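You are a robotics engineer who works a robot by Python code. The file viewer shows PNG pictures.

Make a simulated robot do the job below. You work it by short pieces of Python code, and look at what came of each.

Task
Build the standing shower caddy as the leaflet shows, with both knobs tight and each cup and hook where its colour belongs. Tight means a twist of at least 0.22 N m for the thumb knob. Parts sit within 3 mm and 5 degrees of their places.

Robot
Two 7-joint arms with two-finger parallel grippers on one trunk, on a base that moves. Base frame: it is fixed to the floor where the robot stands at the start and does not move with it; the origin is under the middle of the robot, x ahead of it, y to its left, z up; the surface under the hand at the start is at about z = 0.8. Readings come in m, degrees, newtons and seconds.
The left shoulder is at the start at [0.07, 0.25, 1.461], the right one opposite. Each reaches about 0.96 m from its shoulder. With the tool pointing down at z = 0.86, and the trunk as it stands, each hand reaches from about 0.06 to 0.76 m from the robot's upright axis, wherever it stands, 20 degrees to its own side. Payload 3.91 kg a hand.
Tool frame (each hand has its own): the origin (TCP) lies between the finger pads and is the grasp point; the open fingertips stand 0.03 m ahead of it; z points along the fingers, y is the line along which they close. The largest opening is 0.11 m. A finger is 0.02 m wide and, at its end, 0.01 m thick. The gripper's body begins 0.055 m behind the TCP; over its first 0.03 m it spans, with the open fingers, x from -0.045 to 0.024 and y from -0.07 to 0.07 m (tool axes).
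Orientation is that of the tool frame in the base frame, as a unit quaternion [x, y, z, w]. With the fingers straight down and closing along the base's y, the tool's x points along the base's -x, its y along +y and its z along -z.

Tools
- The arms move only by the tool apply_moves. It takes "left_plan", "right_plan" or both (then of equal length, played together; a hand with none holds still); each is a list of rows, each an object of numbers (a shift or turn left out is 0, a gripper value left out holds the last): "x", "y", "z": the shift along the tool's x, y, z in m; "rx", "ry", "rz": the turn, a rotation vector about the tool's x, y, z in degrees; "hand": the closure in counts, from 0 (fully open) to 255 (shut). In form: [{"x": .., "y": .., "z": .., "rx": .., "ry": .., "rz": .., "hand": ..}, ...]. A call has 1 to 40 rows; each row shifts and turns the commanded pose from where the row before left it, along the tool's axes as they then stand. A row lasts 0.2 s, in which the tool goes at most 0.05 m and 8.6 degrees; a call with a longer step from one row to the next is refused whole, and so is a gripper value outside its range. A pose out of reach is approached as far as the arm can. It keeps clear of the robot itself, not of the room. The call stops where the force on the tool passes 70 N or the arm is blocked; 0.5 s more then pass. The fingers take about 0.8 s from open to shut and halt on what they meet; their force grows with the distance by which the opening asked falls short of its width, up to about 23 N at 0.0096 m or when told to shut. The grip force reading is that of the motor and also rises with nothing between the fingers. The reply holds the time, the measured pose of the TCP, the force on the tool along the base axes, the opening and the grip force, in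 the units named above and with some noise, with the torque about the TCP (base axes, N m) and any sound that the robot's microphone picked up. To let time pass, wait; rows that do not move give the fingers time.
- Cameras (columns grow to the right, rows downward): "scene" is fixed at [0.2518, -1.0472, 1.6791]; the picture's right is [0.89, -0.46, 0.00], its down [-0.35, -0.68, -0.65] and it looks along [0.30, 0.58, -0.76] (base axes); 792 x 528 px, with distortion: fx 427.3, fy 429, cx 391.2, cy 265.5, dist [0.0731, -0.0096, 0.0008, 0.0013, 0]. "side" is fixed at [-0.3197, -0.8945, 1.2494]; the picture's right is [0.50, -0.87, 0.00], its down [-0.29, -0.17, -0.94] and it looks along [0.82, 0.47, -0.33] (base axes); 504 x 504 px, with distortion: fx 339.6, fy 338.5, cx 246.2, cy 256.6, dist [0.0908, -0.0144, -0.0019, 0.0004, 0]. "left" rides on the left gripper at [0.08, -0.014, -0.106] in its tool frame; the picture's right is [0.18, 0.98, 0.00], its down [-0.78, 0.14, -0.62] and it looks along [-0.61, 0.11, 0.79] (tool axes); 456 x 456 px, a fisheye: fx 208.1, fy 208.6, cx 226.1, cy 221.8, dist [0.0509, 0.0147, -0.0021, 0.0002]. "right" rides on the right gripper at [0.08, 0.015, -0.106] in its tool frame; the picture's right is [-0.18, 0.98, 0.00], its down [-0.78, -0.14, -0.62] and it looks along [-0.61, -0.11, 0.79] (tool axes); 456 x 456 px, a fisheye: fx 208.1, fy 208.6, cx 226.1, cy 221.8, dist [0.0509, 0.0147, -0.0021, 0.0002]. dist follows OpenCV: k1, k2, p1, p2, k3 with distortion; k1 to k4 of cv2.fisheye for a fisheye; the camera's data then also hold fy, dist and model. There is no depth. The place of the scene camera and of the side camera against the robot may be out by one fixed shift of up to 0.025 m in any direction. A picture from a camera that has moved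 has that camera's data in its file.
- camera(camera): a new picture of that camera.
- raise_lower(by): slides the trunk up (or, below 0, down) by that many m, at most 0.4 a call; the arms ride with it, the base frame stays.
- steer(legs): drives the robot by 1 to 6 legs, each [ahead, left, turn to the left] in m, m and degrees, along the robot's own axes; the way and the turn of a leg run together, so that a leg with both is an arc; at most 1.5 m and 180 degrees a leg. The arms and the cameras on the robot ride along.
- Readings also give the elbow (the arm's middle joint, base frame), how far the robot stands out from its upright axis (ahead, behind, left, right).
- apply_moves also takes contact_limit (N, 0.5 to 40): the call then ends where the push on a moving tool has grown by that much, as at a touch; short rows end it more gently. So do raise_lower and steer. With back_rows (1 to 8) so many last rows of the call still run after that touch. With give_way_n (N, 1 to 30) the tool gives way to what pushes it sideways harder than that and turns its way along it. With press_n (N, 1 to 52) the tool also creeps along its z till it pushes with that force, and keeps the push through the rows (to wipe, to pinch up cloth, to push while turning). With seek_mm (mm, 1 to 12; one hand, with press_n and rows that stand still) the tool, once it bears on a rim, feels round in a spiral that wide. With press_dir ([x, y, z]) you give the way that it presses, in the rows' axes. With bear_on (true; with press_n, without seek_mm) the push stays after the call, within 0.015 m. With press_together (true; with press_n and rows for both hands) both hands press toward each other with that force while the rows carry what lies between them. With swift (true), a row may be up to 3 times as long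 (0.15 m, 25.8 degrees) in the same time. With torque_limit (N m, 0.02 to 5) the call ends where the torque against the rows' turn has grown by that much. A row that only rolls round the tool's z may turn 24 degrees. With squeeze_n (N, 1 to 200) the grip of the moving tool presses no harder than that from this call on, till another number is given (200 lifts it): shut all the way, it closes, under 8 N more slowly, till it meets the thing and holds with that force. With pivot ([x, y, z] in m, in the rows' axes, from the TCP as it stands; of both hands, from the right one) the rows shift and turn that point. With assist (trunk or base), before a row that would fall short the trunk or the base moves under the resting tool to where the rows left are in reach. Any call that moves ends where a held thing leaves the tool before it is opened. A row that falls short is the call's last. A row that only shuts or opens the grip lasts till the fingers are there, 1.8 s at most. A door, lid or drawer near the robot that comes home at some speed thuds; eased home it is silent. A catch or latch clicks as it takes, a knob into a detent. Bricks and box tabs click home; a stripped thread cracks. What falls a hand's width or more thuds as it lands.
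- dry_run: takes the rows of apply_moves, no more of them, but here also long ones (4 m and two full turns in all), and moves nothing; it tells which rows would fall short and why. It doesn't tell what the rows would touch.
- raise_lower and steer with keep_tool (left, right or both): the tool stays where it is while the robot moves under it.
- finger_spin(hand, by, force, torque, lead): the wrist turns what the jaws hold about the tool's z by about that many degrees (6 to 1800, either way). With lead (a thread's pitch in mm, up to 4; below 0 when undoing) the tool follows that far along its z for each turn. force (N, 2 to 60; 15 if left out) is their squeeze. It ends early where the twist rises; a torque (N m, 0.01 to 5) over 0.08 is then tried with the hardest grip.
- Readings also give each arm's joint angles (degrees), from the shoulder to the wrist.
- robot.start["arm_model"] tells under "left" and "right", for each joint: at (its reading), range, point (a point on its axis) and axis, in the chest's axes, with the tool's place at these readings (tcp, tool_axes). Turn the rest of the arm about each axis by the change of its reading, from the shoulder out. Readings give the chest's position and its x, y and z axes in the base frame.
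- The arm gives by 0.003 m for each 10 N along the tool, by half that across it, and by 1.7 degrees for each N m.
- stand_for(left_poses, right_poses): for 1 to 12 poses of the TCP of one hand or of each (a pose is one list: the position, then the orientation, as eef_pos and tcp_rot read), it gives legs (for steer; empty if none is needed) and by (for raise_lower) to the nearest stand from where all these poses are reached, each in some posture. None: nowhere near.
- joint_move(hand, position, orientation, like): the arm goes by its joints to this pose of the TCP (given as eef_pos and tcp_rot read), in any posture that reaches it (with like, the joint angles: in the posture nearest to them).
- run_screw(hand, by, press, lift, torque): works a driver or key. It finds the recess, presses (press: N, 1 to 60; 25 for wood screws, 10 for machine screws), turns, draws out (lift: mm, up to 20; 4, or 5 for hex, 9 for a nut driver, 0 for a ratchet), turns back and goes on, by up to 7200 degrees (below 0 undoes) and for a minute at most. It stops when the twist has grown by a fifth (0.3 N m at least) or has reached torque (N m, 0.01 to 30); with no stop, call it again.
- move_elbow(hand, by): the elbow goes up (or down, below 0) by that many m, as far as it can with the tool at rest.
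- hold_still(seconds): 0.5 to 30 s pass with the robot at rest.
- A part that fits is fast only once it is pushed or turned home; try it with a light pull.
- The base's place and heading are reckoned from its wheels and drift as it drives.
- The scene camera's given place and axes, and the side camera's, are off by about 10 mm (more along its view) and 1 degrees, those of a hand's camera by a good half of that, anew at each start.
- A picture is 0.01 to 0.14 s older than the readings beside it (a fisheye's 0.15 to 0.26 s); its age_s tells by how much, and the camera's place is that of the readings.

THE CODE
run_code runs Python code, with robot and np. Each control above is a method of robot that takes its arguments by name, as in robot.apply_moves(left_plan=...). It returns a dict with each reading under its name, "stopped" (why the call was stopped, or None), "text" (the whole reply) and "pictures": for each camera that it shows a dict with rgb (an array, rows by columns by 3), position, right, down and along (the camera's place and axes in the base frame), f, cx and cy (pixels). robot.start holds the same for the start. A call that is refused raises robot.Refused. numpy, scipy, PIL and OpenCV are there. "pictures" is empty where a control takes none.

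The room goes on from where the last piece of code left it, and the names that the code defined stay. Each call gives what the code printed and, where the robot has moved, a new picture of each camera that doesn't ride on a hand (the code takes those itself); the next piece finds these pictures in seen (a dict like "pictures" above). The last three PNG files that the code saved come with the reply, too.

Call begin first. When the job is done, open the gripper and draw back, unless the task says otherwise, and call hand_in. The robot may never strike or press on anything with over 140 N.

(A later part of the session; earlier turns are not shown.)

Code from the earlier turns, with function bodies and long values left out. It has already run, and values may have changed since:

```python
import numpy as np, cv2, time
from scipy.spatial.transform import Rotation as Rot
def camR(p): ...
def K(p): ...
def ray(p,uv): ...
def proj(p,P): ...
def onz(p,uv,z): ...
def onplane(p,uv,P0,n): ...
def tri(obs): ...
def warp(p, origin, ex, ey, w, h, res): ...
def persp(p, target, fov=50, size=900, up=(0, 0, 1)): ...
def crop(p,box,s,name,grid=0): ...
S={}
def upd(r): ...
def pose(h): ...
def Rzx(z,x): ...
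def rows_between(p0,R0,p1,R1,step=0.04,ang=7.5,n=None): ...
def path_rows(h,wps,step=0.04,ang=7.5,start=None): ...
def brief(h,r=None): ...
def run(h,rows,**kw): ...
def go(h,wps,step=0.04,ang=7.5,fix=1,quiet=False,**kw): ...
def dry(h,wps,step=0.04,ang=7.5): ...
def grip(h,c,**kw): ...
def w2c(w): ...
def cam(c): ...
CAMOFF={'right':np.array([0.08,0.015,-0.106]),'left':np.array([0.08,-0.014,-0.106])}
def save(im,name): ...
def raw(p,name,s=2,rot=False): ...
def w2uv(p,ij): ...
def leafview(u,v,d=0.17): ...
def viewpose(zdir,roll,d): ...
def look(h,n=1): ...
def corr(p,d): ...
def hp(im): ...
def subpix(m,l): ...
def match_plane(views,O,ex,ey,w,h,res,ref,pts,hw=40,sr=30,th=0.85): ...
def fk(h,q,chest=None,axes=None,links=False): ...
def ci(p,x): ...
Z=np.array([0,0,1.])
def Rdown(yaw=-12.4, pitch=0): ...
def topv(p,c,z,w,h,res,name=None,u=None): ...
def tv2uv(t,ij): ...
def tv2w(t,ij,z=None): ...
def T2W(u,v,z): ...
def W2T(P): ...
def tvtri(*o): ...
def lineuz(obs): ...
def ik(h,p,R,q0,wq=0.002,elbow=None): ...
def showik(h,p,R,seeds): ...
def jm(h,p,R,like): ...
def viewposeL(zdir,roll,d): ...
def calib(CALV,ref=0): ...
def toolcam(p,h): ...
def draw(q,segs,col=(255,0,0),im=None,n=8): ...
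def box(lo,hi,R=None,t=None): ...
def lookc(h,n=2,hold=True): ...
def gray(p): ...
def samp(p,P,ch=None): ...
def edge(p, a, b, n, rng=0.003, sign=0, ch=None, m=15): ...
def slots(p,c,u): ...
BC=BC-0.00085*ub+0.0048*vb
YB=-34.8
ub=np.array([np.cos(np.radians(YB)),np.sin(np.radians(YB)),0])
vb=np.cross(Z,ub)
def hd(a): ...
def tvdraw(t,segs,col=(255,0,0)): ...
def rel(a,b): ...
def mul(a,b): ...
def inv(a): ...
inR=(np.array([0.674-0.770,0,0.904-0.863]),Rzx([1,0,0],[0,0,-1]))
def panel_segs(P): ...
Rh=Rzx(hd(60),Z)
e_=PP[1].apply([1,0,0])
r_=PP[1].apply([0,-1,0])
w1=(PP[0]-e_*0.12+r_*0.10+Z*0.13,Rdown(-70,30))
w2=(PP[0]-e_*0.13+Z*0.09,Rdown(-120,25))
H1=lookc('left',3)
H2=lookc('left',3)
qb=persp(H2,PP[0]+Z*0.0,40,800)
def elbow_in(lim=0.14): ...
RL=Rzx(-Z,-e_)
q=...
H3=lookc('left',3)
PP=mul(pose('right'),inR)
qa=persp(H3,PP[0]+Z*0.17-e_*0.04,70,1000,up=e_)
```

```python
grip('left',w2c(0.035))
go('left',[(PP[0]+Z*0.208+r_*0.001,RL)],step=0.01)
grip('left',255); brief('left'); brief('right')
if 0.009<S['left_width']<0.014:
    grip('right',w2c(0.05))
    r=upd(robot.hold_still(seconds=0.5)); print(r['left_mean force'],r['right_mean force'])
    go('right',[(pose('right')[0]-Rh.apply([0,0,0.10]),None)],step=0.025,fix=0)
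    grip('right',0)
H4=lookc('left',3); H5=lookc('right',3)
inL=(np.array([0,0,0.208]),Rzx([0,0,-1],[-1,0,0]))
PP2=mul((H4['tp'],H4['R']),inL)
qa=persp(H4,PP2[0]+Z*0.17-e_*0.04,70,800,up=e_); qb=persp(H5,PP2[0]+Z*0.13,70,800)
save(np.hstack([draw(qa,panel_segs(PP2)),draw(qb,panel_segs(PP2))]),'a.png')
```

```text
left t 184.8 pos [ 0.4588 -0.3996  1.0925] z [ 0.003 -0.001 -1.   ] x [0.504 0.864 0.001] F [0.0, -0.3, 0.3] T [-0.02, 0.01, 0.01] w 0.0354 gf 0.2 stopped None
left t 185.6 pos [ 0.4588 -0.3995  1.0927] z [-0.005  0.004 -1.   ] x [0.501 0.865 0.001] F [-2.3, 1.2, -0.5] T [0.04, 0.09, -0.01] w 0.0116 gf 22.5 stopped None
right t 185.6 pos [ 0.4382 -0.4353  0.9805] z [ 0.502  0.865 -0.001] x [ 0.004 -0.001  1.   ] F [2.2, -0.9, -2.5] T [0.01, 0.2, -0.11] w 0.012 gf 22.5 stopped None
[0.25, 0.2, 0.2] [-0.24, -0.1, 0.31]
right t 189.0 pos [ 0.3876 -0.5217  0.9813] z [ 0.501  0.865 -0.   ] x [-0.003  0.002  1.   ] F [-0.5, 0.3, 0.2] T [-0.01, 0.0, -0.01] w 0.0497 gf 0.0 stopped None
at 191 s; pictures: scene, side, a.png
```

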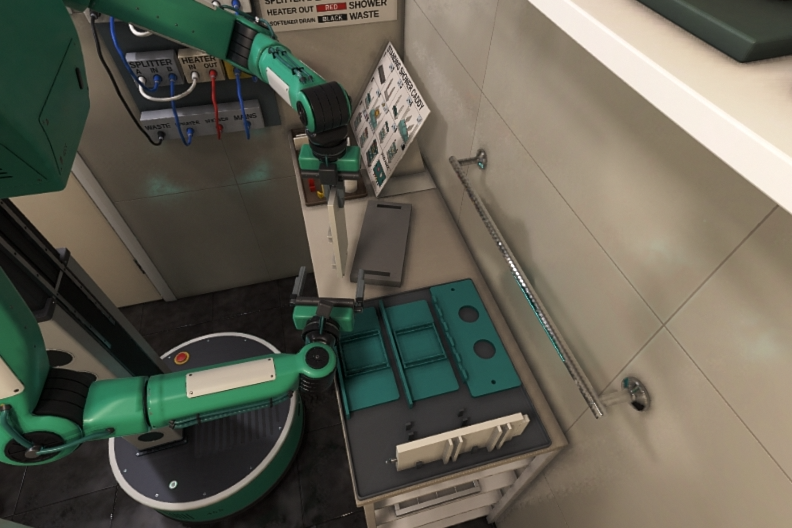

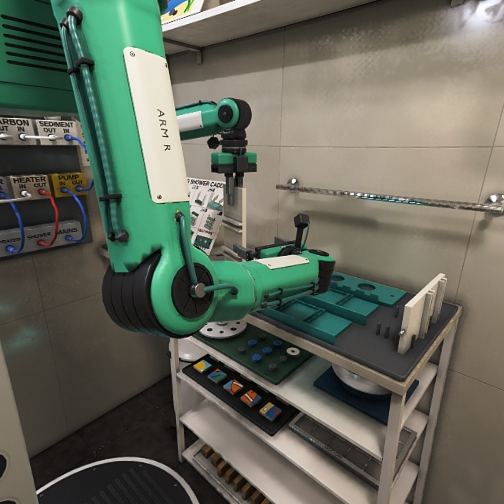

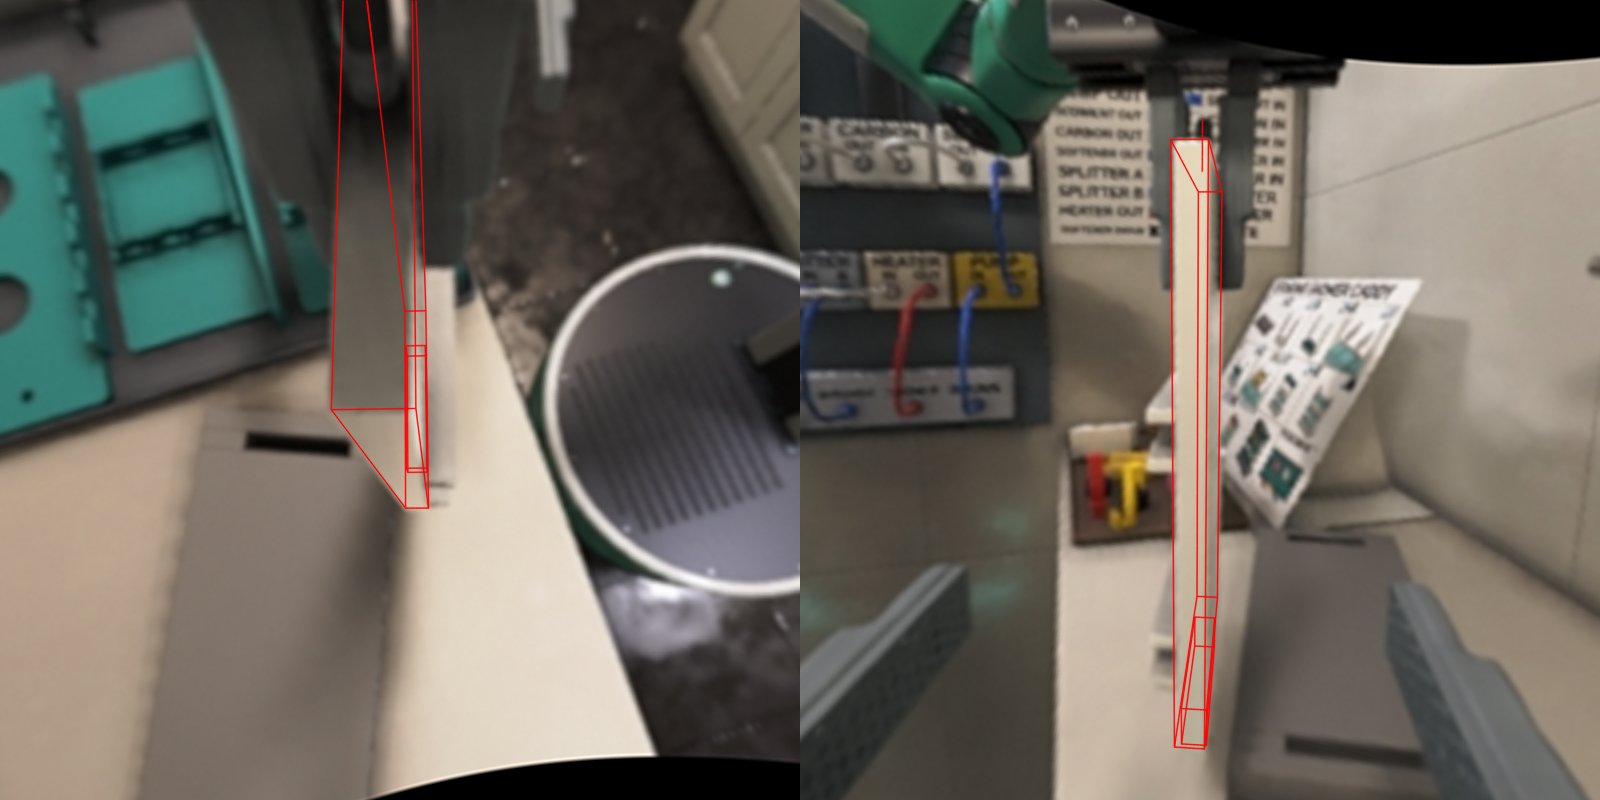

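```python
r=upd(robot.hold_still(seconds=1)); print(r['left_mean force'],r['right_mean force'])
go('right',[(T2W(0.46,-0.50,1.05),Rh)],step=0.03,fix=0)
RB=Rot.from_euler('z',YB,degrees=True)
SLL=(BC+vb*0.1252,RB)
def toolfor(P,inH): return mul(P,inv(inH))
tgt=toolfor((SLL[0]+Z*0.035,SLL[1]),inL); print(W2T(tgt[0]))
pl,Rl_=pose('left')
dry('left',[(pl+Z*0.01,None),(T2W(0.60,-0.2,1.10),Rdown(-70)),(tgt[0]+Z*0.035,tgt[1]),tgt])
```

```text
[-0.24, 0.03, 0.01] [0.1, 0.04, 0.06]
right t 193.1 pos [ 0.3416 -0.5857  1.0482] z [0.504 0.864 0.   ] x [0. 0. 1.] F [0.1, 0.1, 0.2] T [0.01, 0.01, -0.03] w 0.1101 gf 0.1 stopped None
[ 0.7078 -0.0734  1.066 ]
every row is in reach
at 193 s; pictures: scene, side
```

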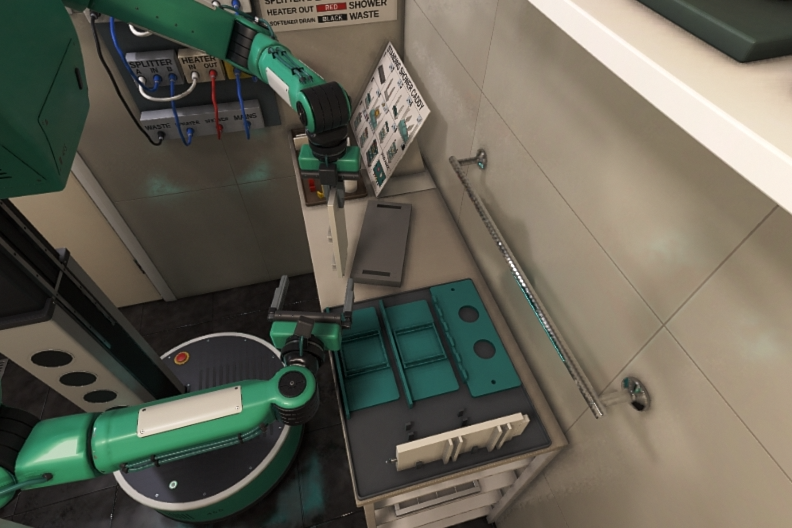

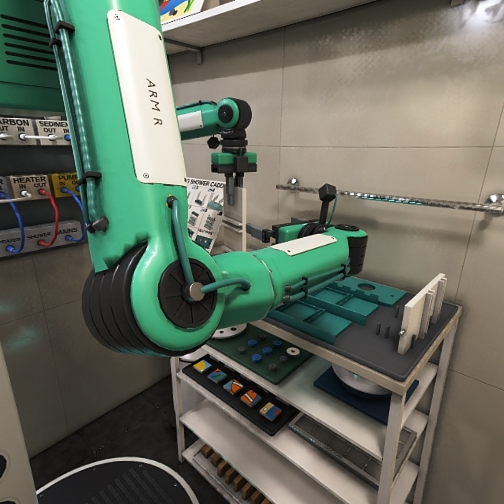

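```python
go('left',[(pl+Z*0.01,None),(T2W(0.60,-0.2,1.10),Rdown(-70)),(tgt[0]+Z*0.035,tgt[1]),tgt],step=0.03,ang=6)
print(S['left_joint angles'],W2T(S['left_elbow']))
# right camera: from the front-right, low
wr=(SLL[0]-ub*0.085-vb*0.10+Z*0.075,Rdown(YB+50,35))
print(W2T(wr[0]),W2T(wr[0]+wr[1].apply(CAMOFF['right'])))
dry('right',[(T2W(0.50,-0.42,1.05),Rdown(30,40)),wr])
```

```text
left t 197.9 pos [ 0.676  -0.2237  1.0647] z [ 0.005 -0.004 -1.   ] x [-0.824  0.567 -0.006] F [-0.7, 0.4, -2.2] T [-0.02, 0.03, -0.01] w 0.0116 gf 22.9 stopped None
[51.3, 26.1, -54.0, 74.6, 52.7, -94.0, 13.7] [0.3962 0.1326 1.2393]
[ 0.5911 -0.1334  0.898 ] [ 0.4722 -0.1787  0.9389]
every row is in reach
at 198 s; pictures: scene, side
```

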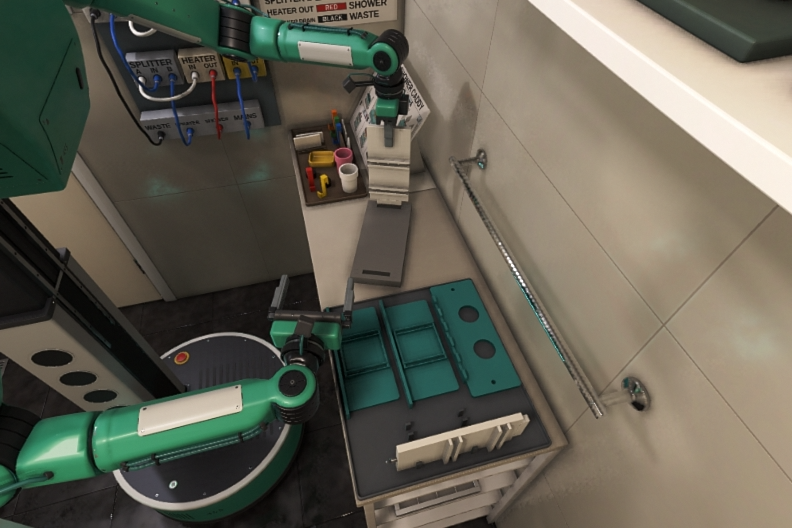

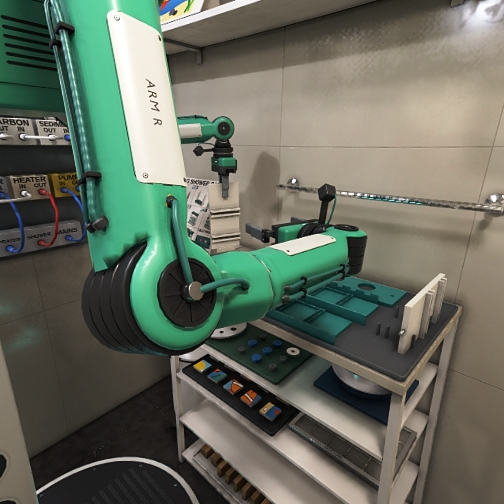

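```python
def Rup(yaw,pitch): return Rzx(hd(yaw)*np.cos(np.radians(pitch))-Z*np.sin(np.radians(pitch)),Z)
wr=(SLL[0]-ub*0.06-vb*0.10+Z*0.065,Rup(YB+62,15))
go('right',[(T2W(0.52,-0.30,0.98),Rup(YB+70,10)),wr],step=0.03)
print(S['right_joint angles'],W2T(S['right_elbow']))
def slot_segs(P): return box([-0.035,-0.006,0],[0.035,0.006,0],P[1],P[0])
def viewins(SL,inL):
    A=lookc('left',3); B=lookc('right',3,hold=False)
    P=mul((A['tp'],A['R']),inL)
    qa=persp(A,SL[0]-SL[1].apply([0.04,0,0]),25,800,up=ub); qb=persp(B,SL[0]+Z*0.015,38,800)
    ims=[draw(q,slot_segs(SL),(0,255,0),draw(q,panel_segs(P))) for q in(qa,qb)]
    save(np.vstack([np.hstack(ims),np.hstack([qa['rgb'],qb['rgb']])[150:650]]),'a.png'); rr=rel(SL,P); print('panel in slot frame',(rr[0]*1000).round(1),np.degrees(rr[1].as_rotvec()).round(2))
    return A,B,qa,qb
A,B,qa,qb=viewins(SLL,inL)
```

```text
right t 204.2 pos [ 0.5697 -0.2714  0.8869] z [ 0.859  0.445 -0.255] x [0.227 0.116 0.967] F [-0.2, 0.2, -0.5] T [0.01, -0.03, -0.02] w 0.1101 gf 0.1 stopped None
[10.3, -9.0, -32.9, 57.7, 127.2, -6.6, 49.3] [ 0.1868 -0.4546  1.0763]
panel in slot frame [ 1.6  0.7 33.9] [-0.14 -0.42  0.27]
at 205 s; pictures: scene, side, a.png
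```

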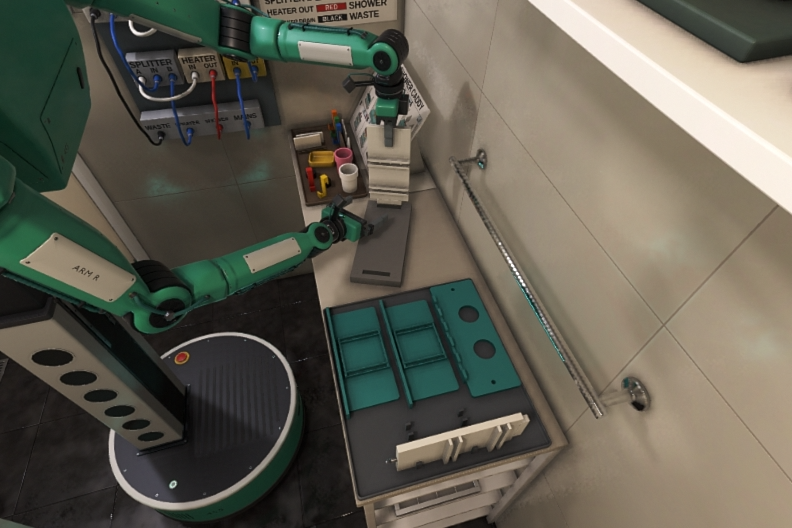

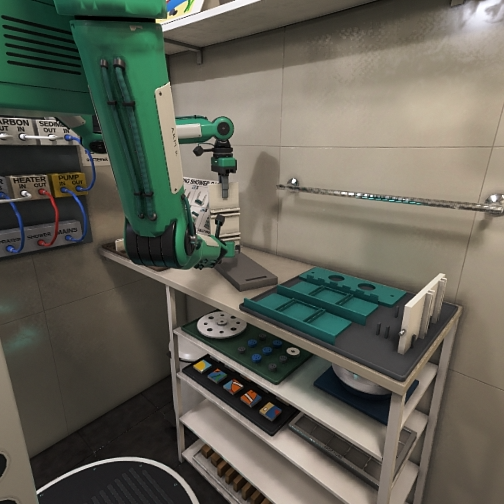

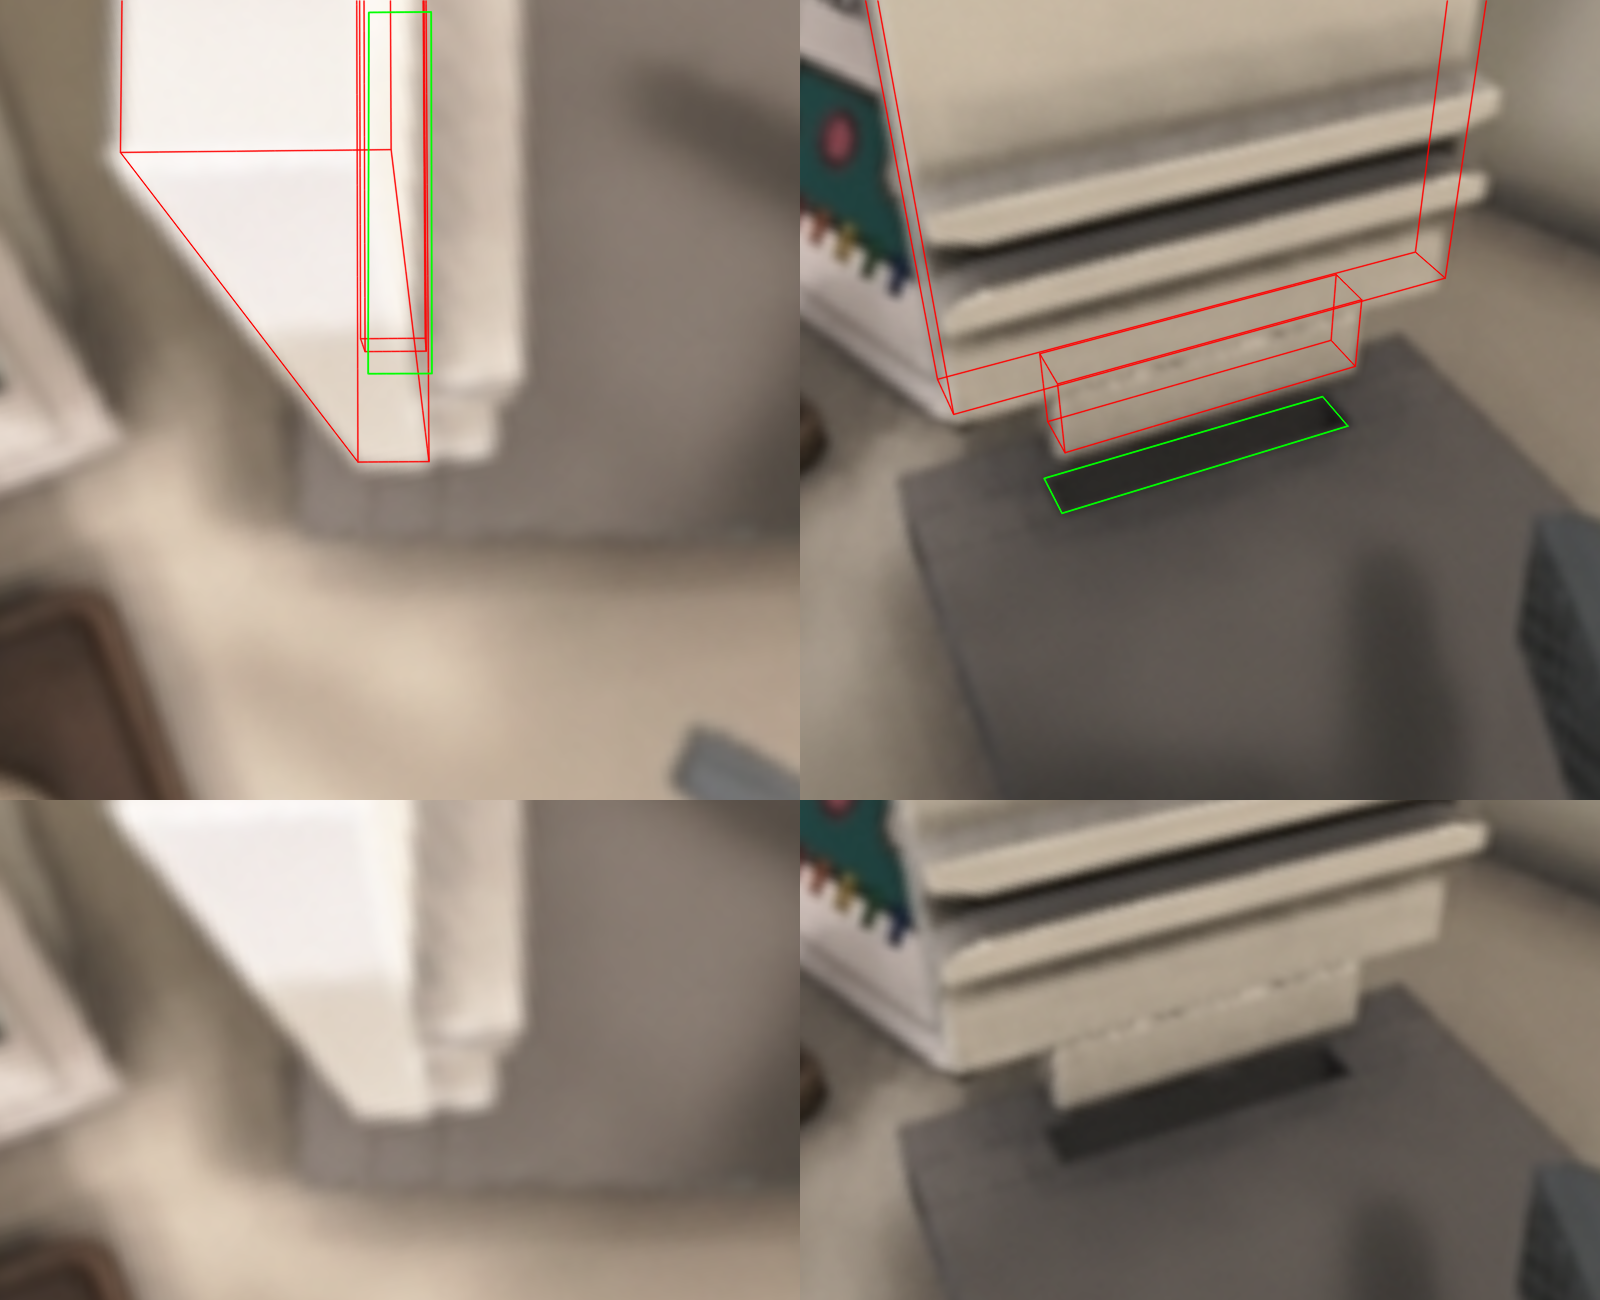

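```python
inL=(np.array([0.0012,0,0.208]),inL[1])
def shift(h,d,rv=(0,0,0),pivot=None,step=0.01,**kw):
    # world-frame relative move from the commanded pose; rv in degrees about pivot (world)
    p,R=pose(h); dR=Rot.from_rotvec(np.radians(rv)); c=p if pivot is None else np.array(pivot)
    p1=c+dR.apply(p-c)+np.array(d); rows=rows_between(p,R,p1,dR*R,step,5)
    return run(h,rows,**kw)
r=shift('left',RB.apply([-0.0004,-0.0008,-0.0125]),RB.apply([0.1,0.3,-0.2]),SLL[0]+Z*0.02); brief('left')
A,B,qa,qb=viewins(SLL,inL)
```

```text
left t 206.1 pos [ 0.6755 -0.2258  1.0535] z [-0.004 -0.005 -1.   ] x [-0.825  0.566  0.   ] F [0.0, -0.3, -3.1] T [0.0, -0.01, -0.02] w 0.0116 gf 22.7 stopped None
panel in slot frame [-0.  -2.5 22.1] [-0.38  0.09  0.33]
at 207 s; pictures: scene, side, a.png
```

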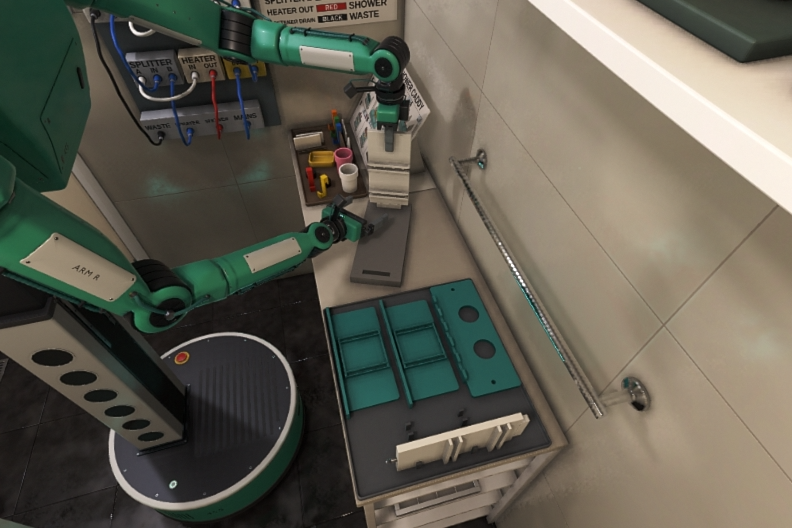

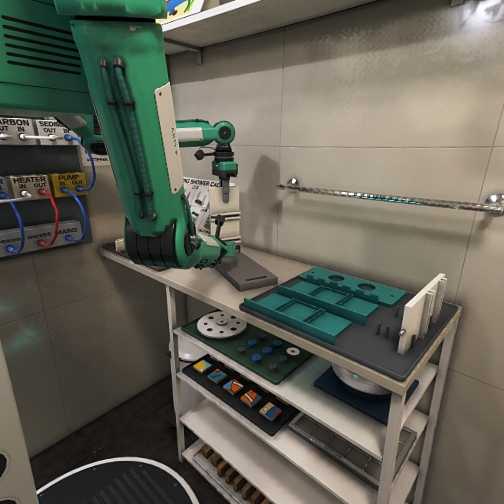

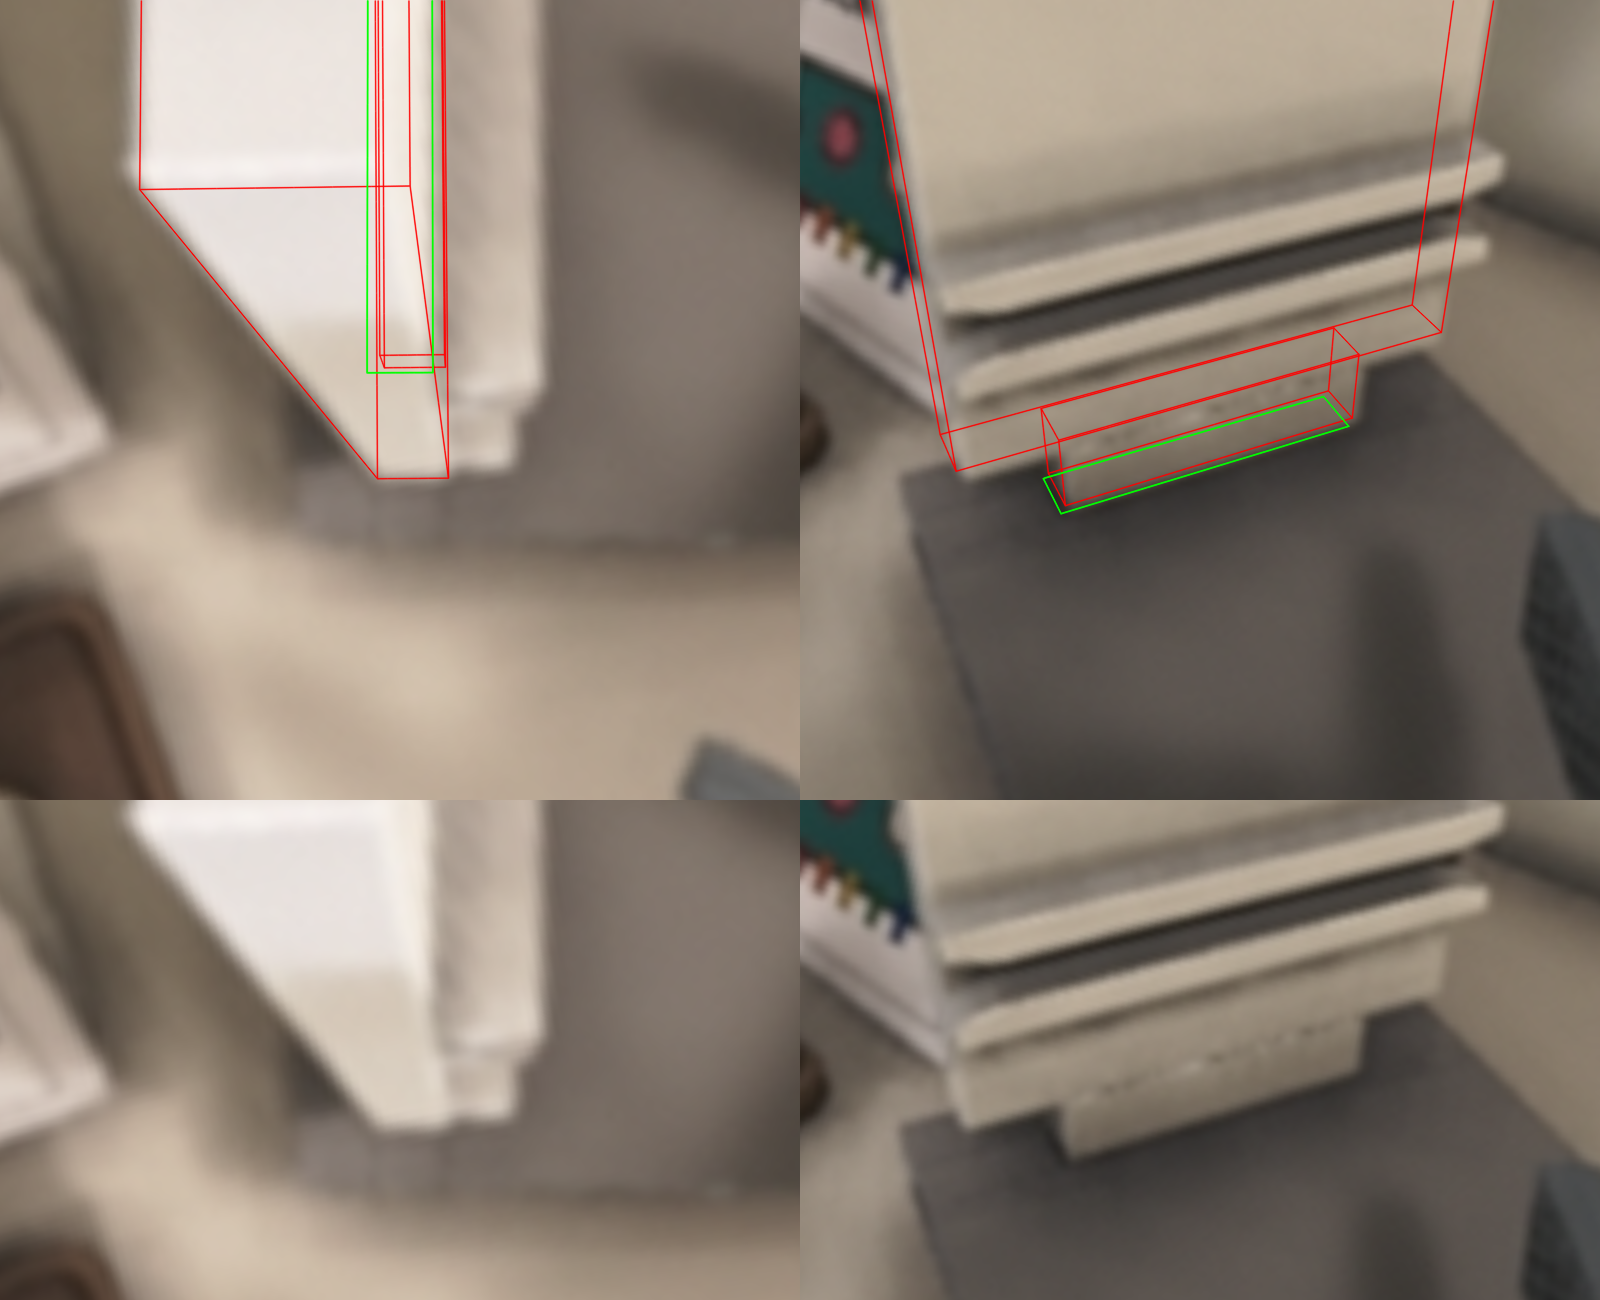

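```python
r=shift('left',RB.apply([-0.0003,0.0026,-0.001])); brief('left')
A,B,qa,qb=viewins(SLL,inL)
```

```text
left t 207.1 pos [ 0.6772 -0.2232  1.0509] z [-0.006 -0.005 -1.   ] x [-0.825  0.566  0.002] F [-0.1, 0.3, -2.5] T [-0.05, -0.01, -0.02] w 0.0116 gf 23.4 stopped None
panel in slot frame [-0.7  0.4 20.2] [-0.34  0.06  0.27]
at 208 s; pictures: scene, side, a.png
```

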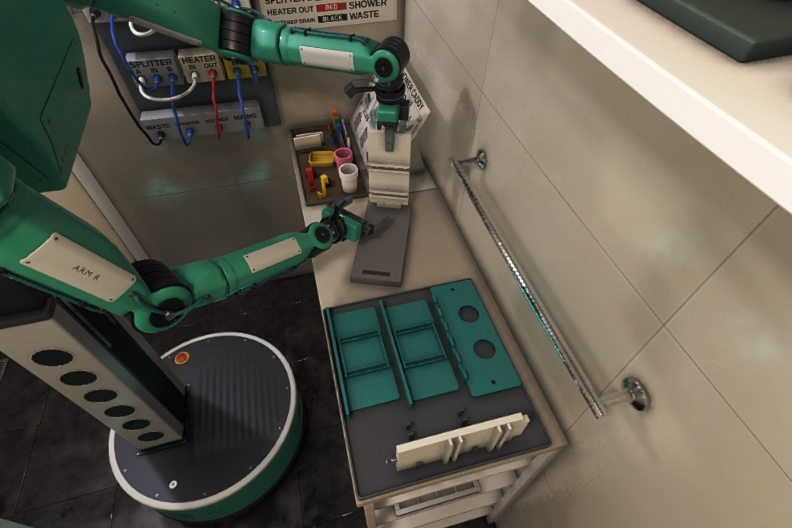

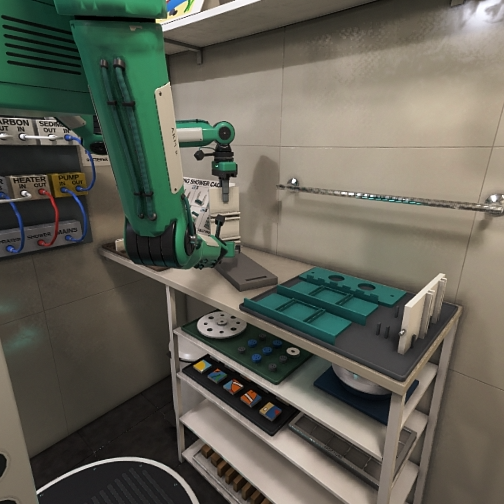

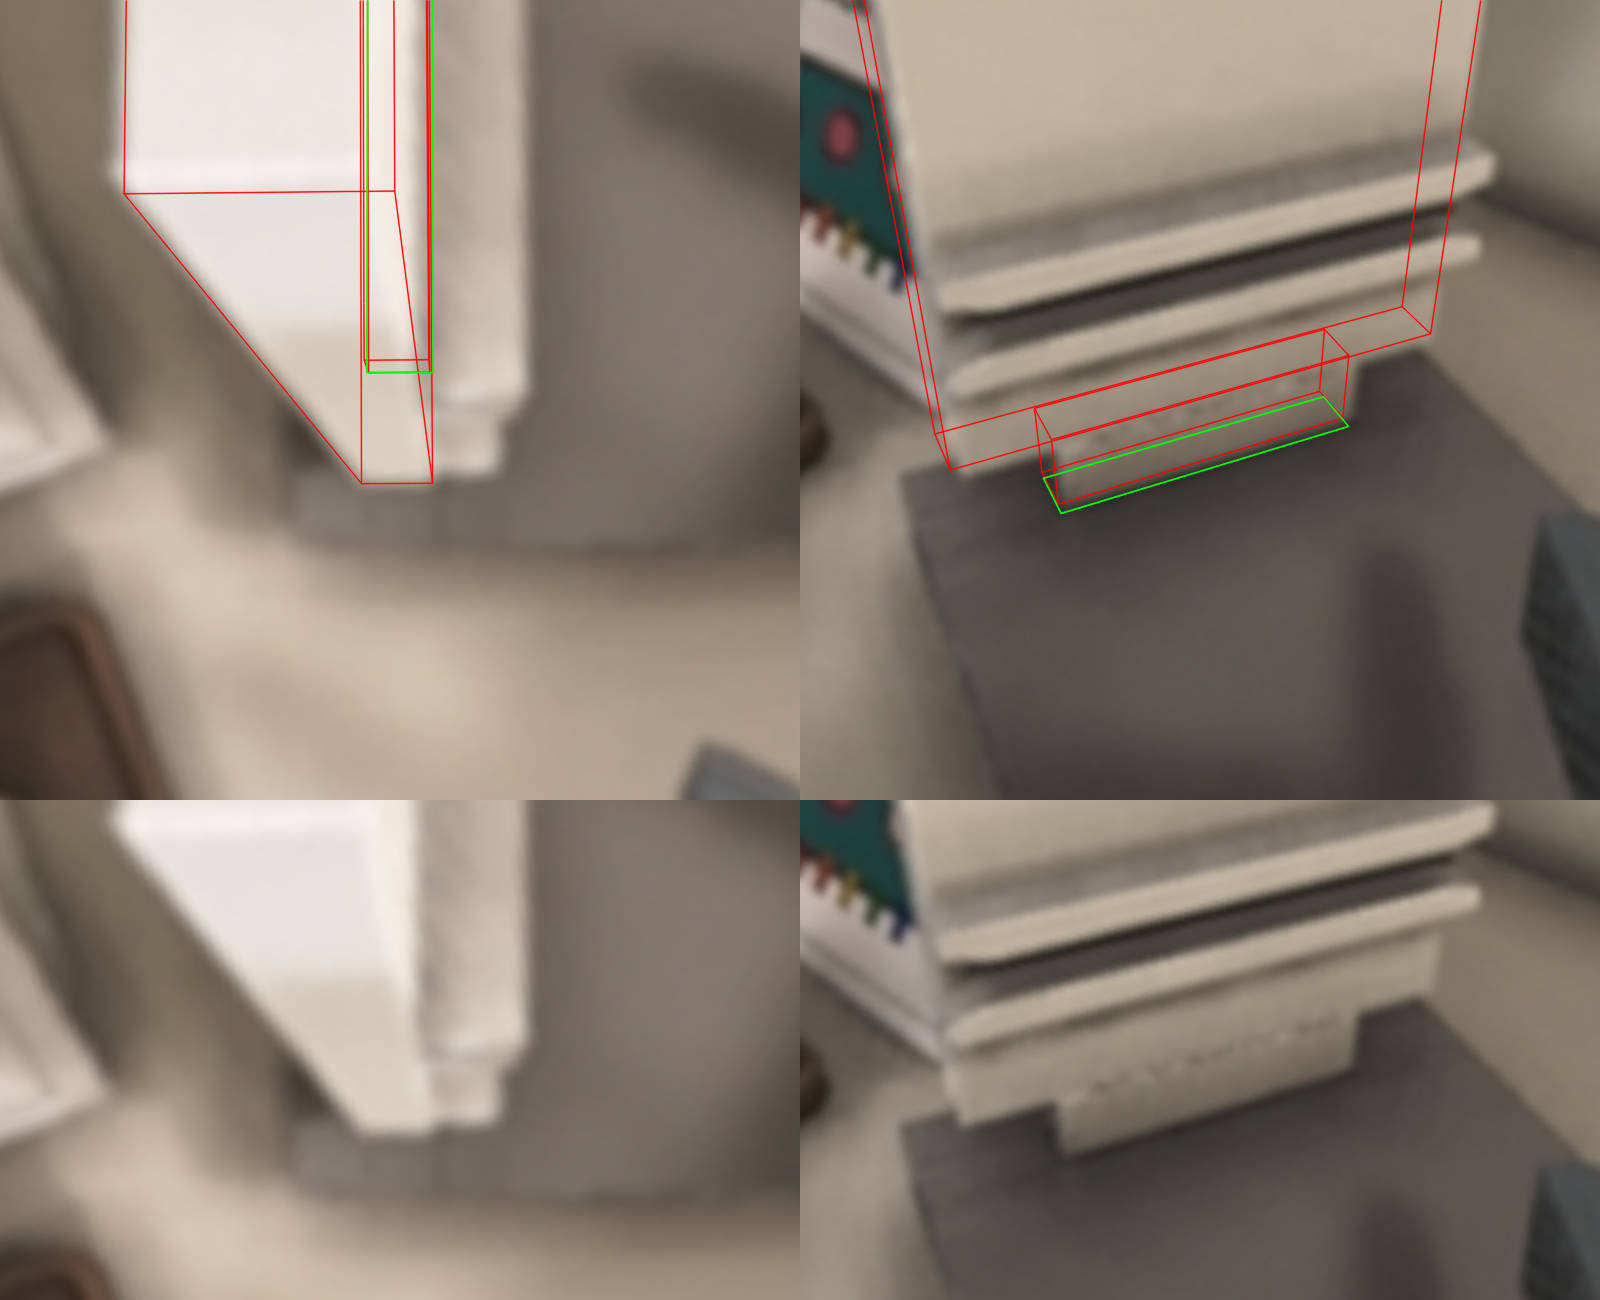

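```python
r=shift('left',RB.apply([-0.0007,0,0]))
r=shift('left',[0,0,-0.024],step=0.002,contact_limit=6); brief('left'); print(r['text'][:300])
A,B,qa,qb=viewins(SLL,inL)
```

```text
STOPPED: stopped in row 12 (left hand): the force on the tool changed by as much as was asked; the commanded pose now lies on the row's line, as far along as the tool got
left t 210.8 pos [ 0.676  -0.2239  1.0348] z [-0.003 -0.003 -1.   ] x [-0.825  0.566  0.001] F [0.5, -0.6, -2.2] T [-0.15, 0.0, -0.04] w 0.0116 gf 22.7 stopped stopped in row 12 (left hand): the force on the tool changed by as much as was asked; the commanded pose now lies on the row's line, as far along as the tool got
t: 210.8
left_eef_pos: [0.676, -0.2239, 1.0348]
left_tcp_rot: [0.296, 0.955, -0.002, -0.001]
left_wrist_force: [0.5, -0.6, -2.2]
left_ft_torque: [-0.15, 0.0, -0.04]
left_width: 0.0116
left_gripper_force: 22.7
left_joint angles: [49.9, 25.0, -54.6, 71.7, 51.4, -91.3, 12.6]
left_elbow: [0.4081, 0.0375
panel in slot frame [-0.8 -0.6  4.7] [-0.28 -0.02  0.37]
at 211 s; pictures: scene, side, a.png
```

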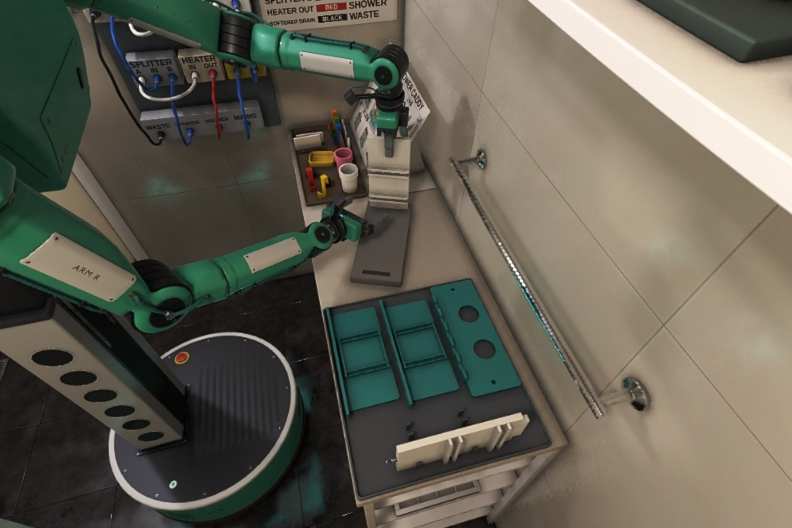

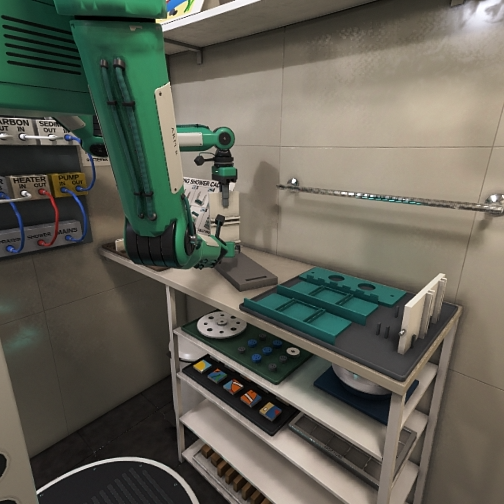

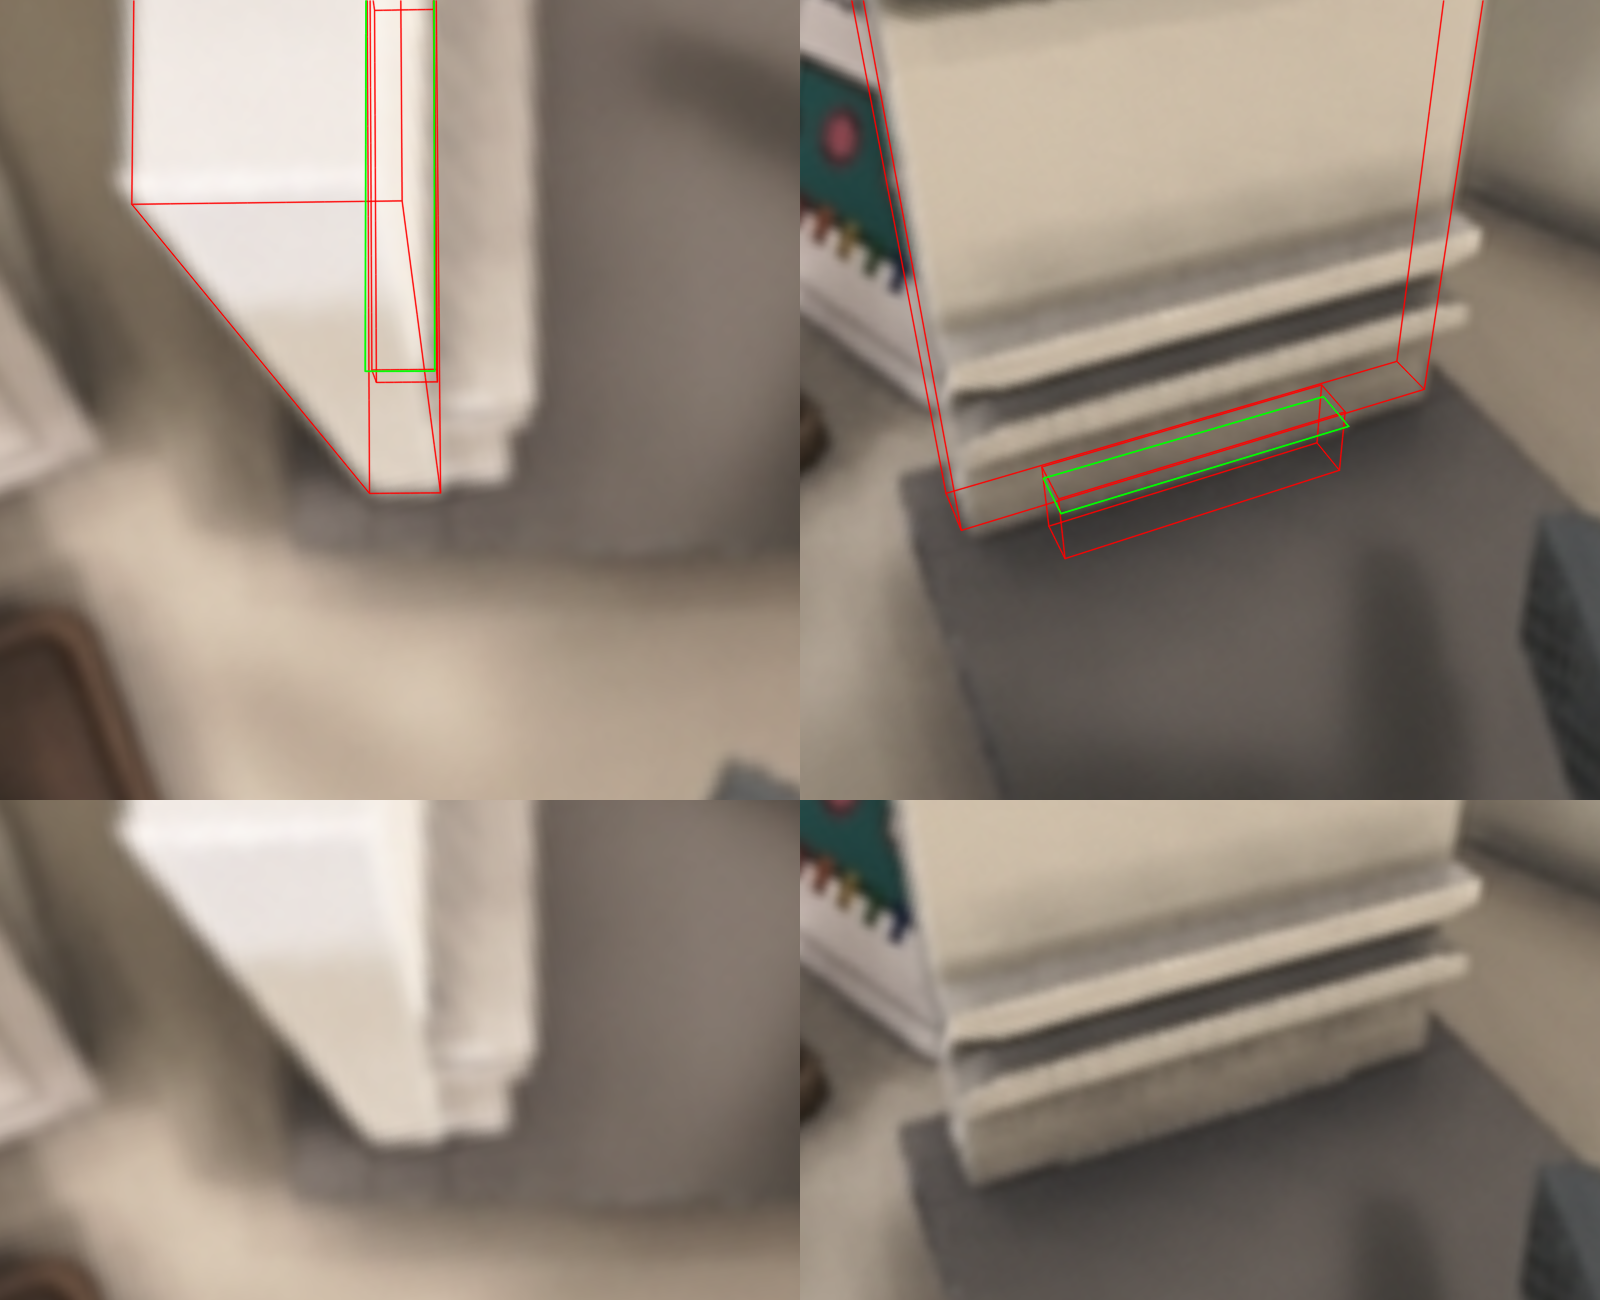

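```python
def tail(r):
    ls=[l for l in r['text'].split('\n') if not any(l.startswith(k) for k in('left_','right_','t:','trunk','robot x','stands','chest'))]
    print(' | '.join(ls))
r=run('left',[{}]*8,press_n=20); brief('left'); tail(r); print(r.get('left_mean force'))
A,B,qa,qb=viewins(SLL,inL)
```

```text
left t 213.0 pos [ 0.6761 -0.2242  1.0348] z [-0.003 -0.003 -1.   ] x [-0.825  0.566  0.001] F [-3.9, 1.1, 18.5] T [-0.1, 0.14, -0.02] w 0.0116 gf 23.1 stopped None
left joints allow a turn about the tool's z of: [190.0, -200.0]
[-2.79, 1.35, 15.34]
panel in slot frame [-0.7 -0.7  4.6] [-0.27 -0.01  0.35]
at 214 s; pictures: scene, side, a.png
```

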